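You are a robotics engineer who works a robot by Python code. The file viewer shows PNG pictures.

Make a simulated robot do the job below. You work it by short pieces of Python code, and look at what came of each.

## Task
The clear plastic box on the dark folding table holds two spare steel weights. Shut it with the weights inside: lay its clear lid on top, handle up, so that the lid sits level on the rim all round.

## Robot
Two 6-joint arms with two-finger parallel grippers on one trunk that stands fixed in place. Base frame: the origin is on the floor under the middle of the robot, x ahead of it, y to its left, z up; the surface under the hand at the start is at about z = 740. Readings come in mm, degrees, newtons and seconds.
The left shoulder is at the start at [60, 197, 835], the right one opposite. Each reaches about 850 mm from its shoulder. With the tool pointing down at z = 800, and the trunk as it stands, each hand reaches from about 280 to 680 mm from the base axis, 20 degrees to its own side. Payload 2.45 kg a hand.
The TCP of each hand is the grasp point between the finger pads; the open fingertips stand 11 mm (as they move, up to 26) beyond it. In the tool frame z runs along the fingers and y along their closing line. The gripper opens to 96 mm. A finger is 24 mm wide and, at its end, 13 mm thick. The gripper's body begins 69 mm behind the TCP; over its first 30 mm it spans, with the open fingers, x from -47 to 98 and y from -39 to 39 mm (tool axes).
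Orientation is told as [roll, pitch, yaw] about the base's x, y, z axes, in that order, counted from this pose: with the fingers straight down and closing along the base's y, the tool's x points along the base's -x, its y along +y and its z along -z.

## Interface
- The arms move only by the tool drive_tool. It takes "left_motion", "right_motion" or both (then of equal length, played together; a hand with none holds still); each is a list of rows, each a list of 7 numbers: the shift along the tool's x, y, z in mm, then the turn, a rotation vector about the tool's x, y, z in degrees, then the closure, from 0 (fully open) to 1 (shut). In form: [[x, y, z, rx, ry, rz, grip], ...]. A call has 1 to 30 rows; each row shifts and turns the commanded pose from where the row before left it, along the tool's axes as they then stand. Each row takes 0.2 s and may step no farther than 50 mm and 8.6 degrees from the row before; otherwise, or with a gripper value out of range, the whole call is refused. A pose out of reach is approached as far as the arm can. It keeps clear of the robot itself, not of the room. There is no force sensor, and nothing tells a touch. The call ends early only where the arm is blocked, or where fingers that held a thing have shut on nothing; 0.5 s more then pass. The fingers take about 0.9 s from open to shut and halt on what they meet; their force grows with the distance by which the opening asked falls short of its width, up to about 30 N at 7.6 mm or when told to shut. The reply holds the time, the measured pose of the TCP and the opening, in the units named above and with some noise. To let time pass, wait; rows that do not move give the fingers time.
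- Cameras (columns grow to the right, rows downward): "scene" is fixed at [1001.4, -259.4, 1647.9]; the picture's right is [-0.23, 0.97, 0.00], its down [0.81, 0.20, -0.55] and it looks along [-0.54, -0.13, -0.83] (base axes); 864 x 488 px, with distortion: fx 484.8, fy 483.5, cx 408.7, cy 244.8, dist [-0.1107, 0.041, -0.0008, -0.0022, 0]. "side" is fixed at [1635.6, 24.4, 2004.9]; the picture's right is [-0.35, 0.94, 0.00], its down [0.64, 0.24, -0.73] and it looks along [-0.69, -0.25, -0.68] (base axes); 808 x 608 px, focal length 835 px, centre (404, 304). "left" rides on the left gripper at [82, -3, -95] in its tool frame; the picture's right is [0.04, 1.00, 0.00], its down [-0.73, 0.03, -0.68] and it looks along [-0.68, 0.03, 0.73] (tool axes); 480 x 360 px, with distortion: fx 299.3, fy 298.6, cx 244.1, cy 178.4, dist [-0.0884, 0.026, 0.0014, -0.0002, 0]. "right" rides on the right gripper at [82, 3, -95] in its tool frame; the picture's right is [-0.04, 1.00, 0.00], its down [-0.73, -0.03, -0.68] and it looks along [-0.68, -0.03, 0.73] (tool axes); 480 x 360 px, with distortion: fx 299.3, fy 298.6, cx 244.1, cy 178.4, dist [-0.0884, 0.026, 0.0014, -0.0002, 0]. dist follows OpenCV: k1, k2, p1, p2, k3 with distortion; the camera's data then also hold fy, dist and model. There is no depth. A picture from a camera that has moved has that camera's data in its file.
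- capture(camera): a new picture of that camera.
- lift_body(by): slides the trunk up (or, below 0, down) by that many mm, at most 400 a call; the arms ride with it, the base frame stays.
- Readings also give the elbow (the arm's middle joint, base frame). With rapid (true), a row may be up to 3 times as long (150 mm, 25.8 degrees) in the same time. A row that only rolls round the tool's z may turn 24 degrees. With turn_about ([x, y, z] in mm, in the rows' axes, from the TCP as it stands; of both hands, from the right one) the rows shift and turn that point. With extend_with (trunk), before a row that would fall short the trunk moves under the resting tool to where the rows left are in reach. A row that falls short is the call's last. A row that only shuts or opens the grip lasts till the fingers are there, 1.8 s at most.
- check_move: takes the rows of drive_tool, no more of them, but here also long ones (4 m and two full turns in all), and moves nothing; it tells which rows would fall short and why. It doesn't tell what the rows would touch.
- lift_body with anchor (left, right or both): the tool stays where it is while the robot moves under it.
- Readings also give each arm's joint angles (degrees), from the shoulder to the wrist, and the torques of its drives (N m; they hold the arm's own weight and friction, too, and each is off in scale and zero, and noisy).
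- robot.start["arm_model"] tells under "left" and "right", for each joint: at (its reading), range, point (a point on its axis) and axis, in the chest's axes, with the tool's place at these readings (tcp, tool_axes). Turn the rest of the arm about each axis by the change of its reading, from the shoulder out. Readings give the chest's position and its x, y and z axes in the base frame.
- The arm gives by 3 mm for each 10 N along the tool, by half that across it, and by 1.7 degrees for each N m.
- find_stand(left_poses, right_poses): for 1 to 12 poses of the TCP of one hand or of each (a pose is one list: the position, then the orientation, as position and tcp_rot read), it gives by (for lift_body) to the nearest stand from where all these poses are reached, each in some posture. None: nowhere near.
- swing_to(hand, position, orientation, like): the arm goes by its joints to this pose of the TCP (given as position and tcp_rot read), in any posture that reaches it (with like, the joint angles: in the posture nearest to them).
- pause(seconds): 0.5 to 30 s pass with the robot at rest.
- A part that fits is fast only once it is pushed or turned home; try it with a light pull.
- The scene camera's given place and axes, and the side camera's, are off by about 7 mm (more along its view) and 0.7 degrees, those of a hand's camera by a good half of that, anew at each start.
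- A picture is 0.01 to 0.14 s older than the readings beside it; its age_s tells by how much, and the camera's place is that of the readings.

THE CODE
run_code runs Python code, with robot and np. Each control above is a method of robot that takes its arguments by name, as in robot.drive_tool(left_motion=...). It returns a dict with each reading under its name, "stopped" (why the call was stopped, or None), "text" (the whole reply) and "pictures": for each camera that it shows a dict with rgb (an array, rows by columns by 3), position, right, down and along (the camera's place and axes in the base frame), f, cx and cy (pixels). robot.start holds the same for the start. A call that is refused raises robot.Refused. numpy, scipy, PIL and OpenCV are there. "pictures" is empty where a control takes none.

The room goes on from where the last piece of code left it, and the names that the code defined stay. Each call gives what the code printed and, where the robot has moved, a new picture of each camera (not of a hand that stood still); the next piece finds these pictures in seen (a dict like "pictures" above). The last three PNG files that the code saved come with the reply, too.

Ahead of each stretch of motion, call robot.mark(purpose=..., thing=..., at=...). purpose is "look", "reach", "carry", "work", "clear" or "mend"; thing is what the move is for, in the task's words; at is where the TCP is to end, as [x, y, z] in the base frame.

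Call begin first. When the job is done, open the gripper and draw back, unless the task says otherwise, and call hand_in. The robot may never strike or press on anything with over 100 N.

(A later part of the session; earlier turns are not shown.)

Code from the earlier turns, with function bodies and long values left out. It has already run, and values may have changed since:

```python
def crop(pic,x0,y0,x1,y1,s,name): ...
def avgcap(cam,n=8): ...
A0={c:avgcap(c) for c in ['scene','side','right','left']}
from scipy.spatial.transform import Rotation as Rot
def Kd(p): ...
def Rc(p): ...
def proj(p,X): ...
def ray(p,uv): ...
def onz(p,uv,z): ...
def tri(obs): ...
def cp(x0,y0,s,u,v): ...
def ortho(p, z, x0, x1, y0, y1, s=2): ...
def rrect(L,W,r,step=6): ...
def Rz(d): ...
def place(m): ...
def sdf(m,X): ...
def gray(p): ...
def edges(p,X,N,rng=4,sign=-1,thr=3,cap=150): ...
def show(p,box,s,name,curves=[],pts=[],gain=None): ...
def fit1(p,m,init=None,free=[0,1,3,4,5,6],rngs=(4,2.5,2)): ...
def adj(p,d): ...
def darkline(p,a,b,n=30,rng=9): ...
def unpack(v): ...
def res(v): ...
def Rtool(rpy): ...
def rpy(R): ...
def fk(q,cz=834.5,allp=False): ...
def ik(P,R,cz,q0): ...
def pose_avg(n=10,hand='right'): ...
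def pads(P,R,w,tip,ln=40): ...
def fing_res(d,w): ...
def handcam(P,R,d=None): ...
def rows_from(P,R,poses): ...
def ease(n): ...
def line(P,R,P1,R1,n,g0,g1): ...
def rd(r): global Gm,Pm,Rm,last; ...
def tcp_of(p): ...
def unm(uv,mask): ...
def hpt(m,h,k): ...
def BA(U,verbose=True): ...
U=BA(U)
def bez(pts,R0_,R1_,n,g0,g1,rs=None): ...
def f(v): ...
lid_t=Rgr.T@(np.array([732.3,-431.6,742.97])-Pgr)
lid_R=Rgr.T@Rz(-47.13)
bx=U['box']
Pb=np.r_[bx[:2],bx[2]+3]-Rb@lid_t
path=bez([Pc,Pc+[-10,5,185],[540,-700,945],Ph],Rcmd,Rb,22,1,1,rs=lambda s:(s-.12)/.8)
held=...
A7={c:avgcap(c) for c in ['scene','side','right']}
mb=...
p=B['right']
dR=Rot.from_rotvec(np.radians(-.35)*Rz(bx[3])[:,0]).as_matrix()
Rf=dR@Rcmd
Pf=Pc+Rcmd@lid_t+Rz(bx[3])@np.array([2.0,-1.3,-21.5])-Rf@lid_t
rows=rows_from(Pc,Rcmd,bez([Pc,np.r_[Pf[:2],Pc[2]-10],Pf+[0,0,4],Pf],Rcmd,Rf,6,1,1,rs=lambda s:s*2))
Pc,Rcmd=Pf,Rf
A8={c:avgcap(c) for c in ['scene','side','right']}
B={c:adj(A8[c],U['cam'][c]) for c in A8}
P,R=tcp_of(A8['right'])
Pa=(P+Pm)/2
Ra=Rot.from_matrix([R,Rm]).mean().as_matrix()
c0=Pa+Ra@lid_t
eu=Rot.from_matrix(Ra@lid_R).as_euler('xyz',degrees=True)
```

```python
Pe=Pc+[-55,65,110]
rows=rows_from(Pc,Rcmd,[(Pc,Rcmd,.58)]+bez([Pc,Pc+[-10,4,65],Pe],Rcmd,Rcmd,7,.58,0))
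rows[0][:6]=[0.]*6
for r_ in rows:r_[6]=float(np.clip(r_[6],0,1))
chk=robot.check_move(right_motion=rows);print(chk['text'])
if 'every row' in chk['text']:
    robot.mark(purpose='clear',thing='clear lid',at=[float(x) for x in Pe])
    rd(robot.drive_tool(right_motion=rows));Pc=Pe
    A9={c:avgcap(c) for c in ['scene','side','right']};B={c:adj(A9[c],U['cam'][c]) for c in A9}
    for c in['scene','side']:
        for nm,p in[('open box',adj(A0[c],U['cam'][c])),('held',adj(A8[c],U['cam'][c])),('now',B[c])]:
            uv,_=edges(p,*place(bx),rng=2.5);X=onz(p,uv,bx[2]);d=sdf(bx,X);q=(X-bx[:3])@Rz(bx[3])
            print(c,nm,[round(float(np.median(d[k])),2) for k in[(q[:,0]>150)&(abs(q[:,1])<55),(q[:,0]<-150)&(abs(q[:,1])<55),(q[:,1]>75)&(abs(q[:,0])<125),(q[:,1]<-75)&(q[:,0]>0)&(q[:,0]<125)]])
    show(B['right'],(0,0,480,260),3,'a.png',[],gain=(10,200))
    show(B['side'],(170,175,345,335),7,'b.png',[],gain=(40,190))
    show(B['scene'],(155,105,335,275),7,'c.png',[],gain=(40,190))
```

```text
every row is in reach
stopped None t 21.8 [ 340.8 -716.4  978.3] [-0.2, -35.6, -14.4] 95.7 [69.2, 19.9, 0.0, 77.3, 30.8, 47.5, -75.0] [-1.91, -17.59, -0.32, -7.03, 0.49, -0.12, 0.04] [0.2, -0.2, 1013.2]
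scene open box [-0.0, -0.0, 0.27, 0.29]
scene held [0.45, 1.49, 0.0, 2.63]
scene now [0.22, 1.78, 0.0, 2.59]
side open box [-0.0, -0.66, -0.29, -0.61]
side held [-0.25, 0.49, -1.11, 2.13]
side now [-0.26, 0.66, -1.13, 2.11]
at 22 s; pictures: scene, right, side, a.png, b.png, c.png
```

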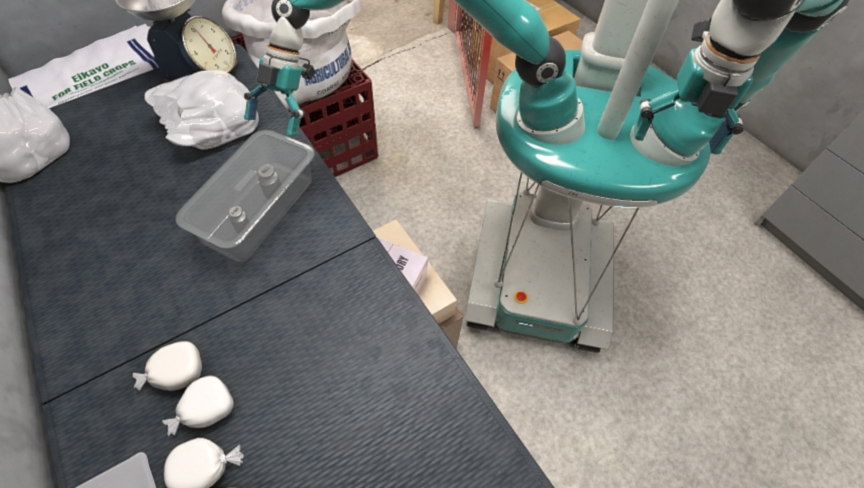

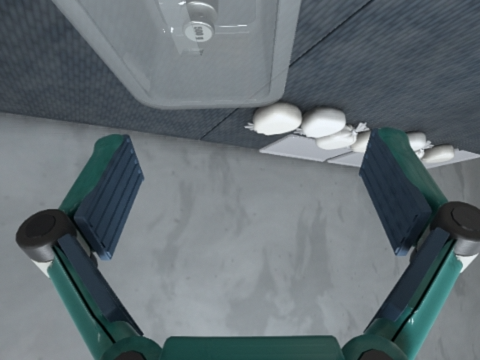

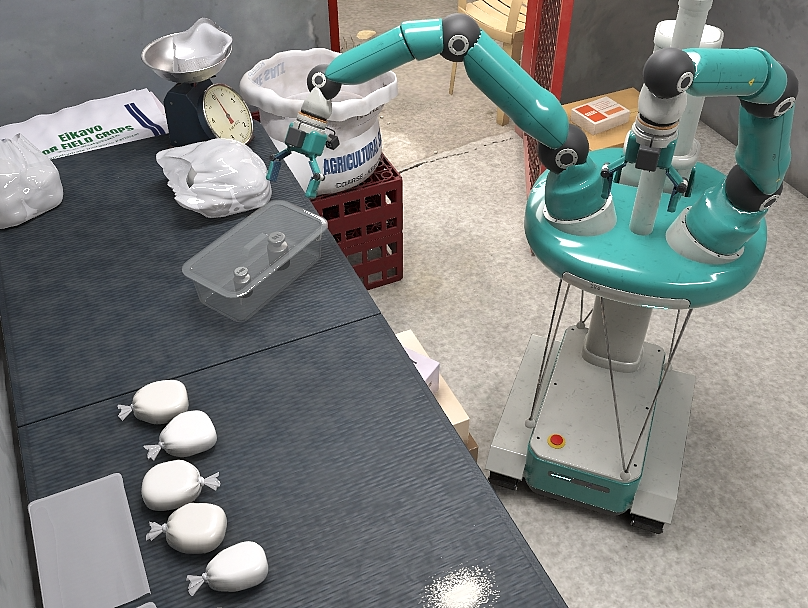

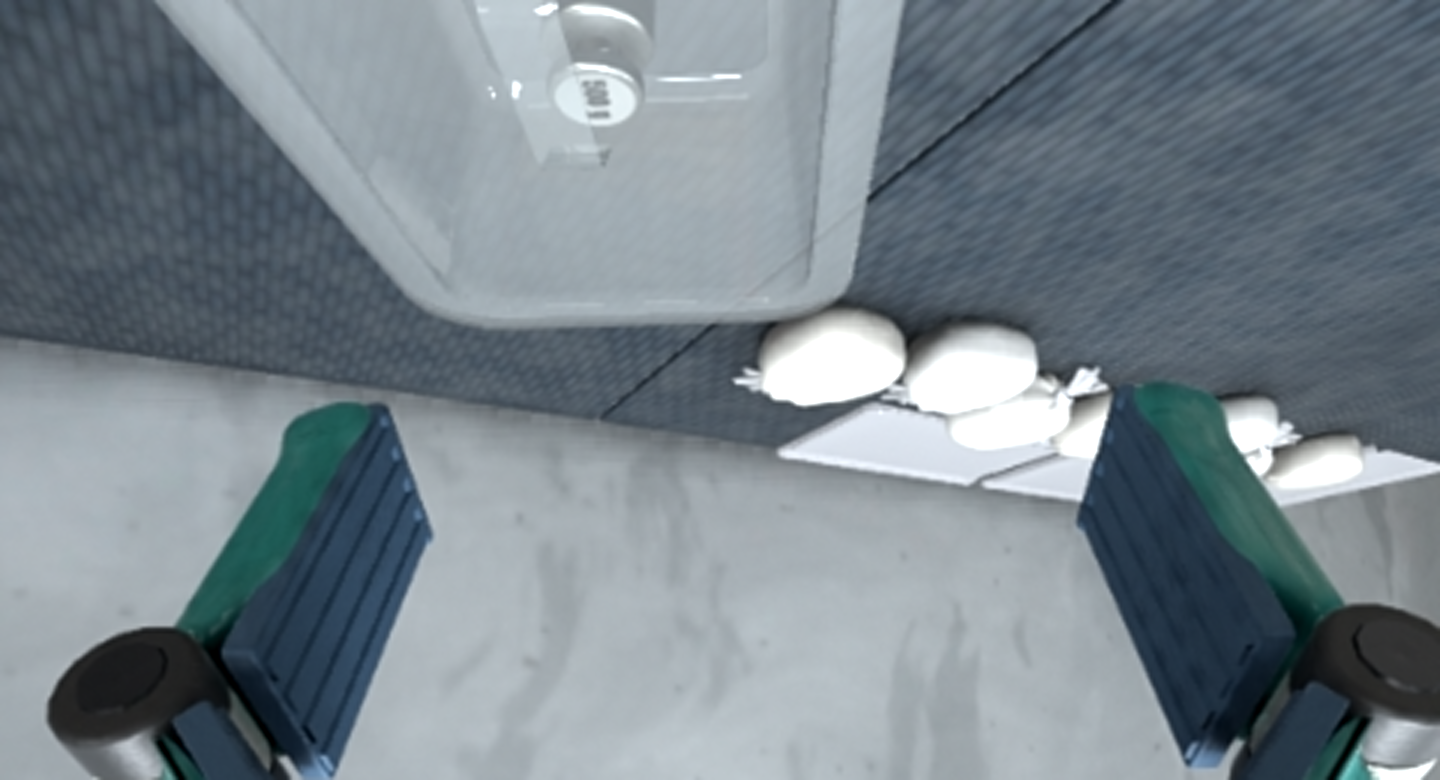

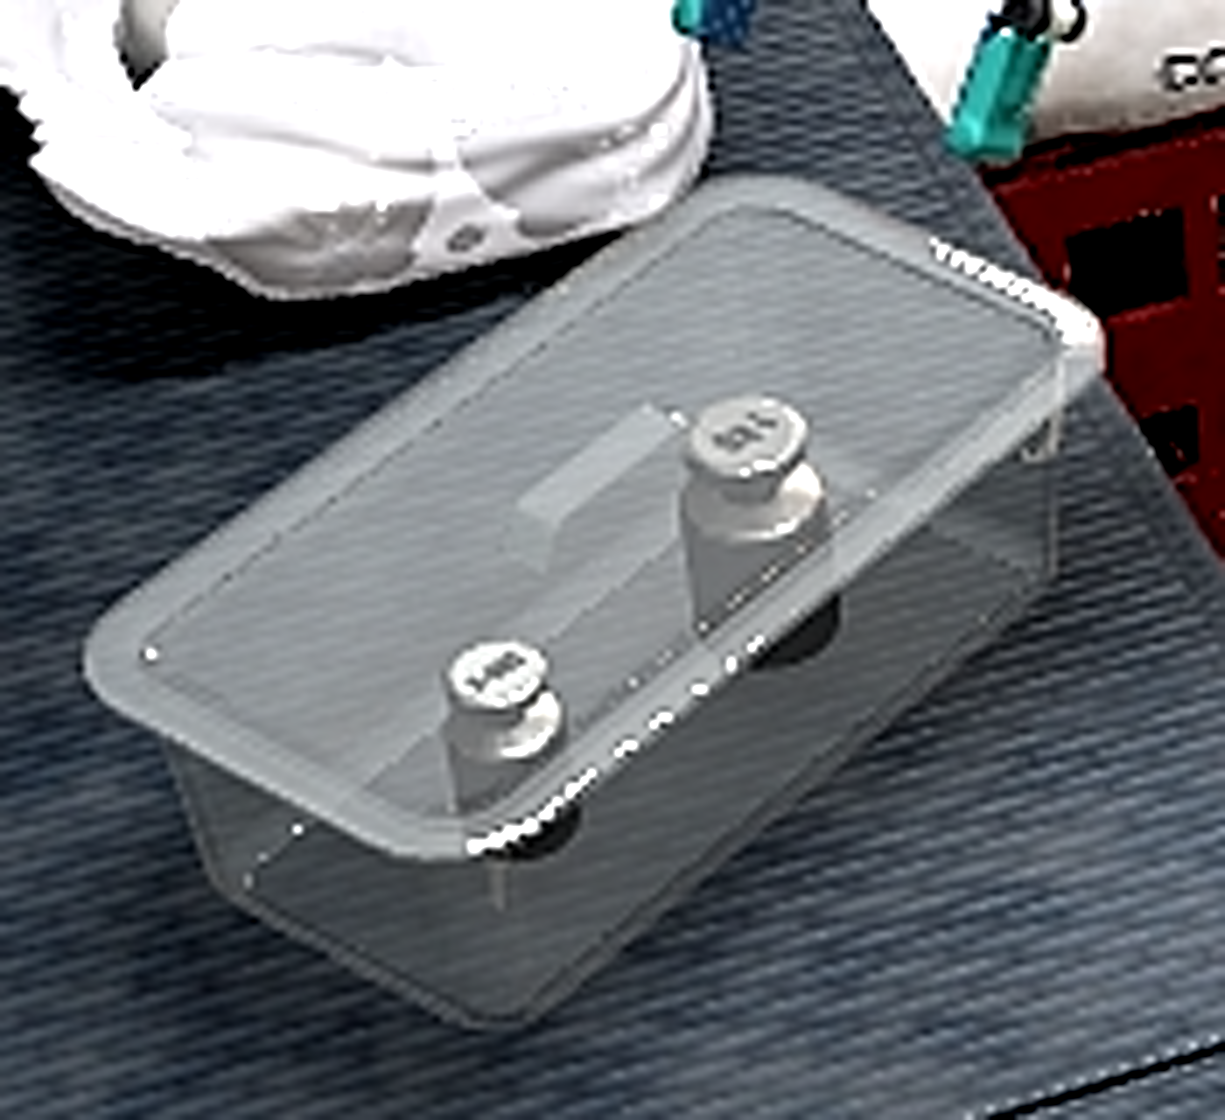

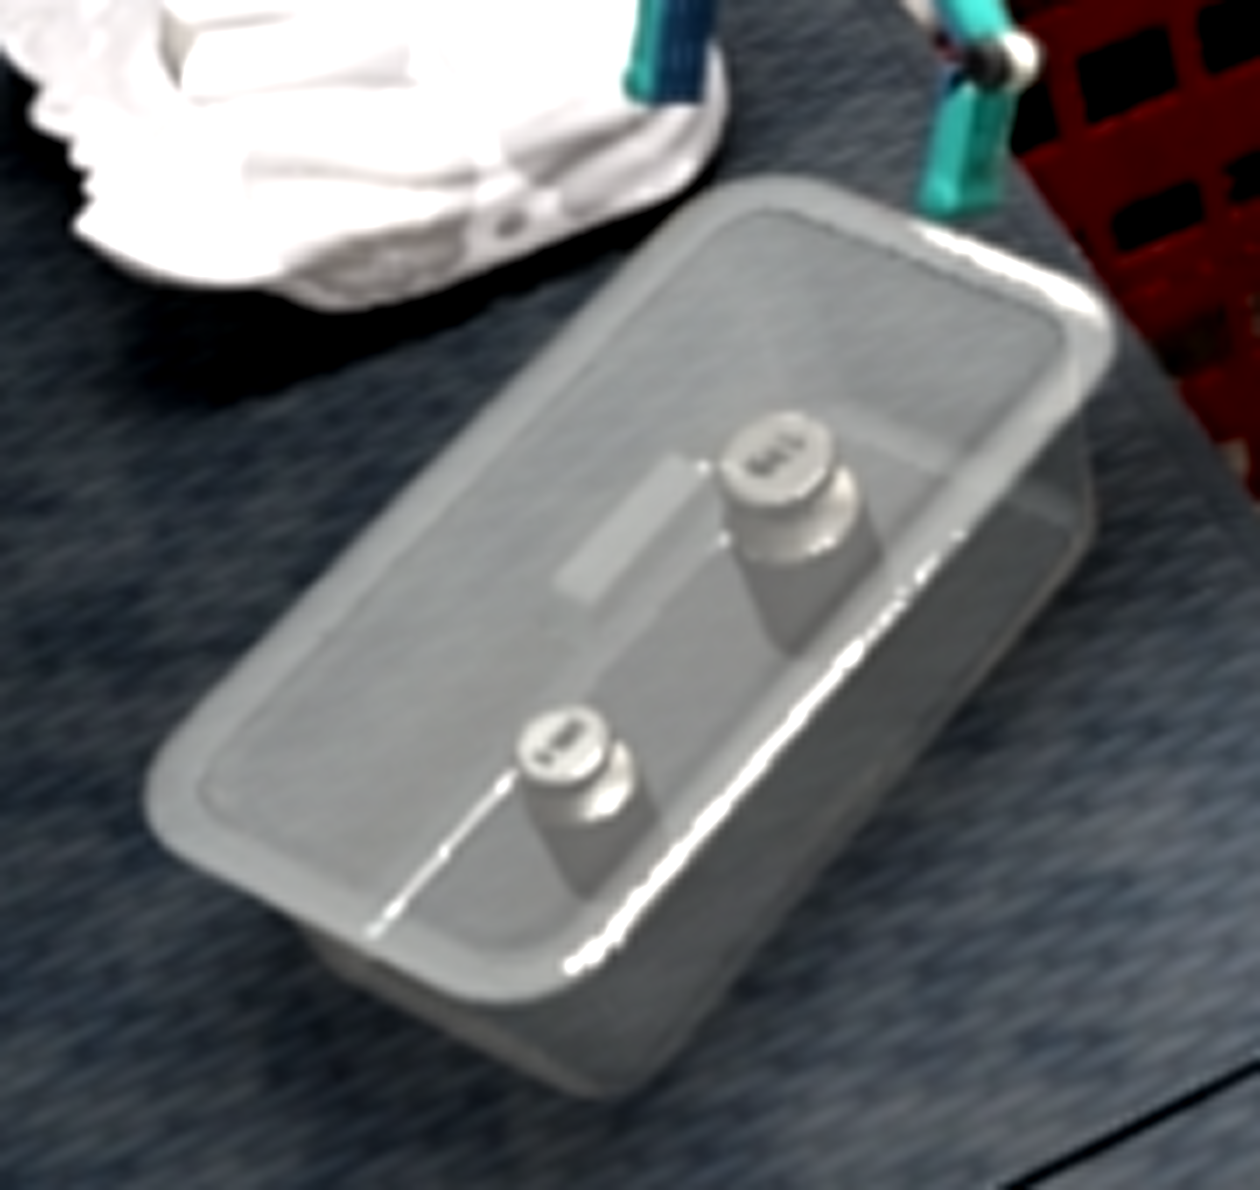

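Request:
hand_in()

```text
Handed in.
```

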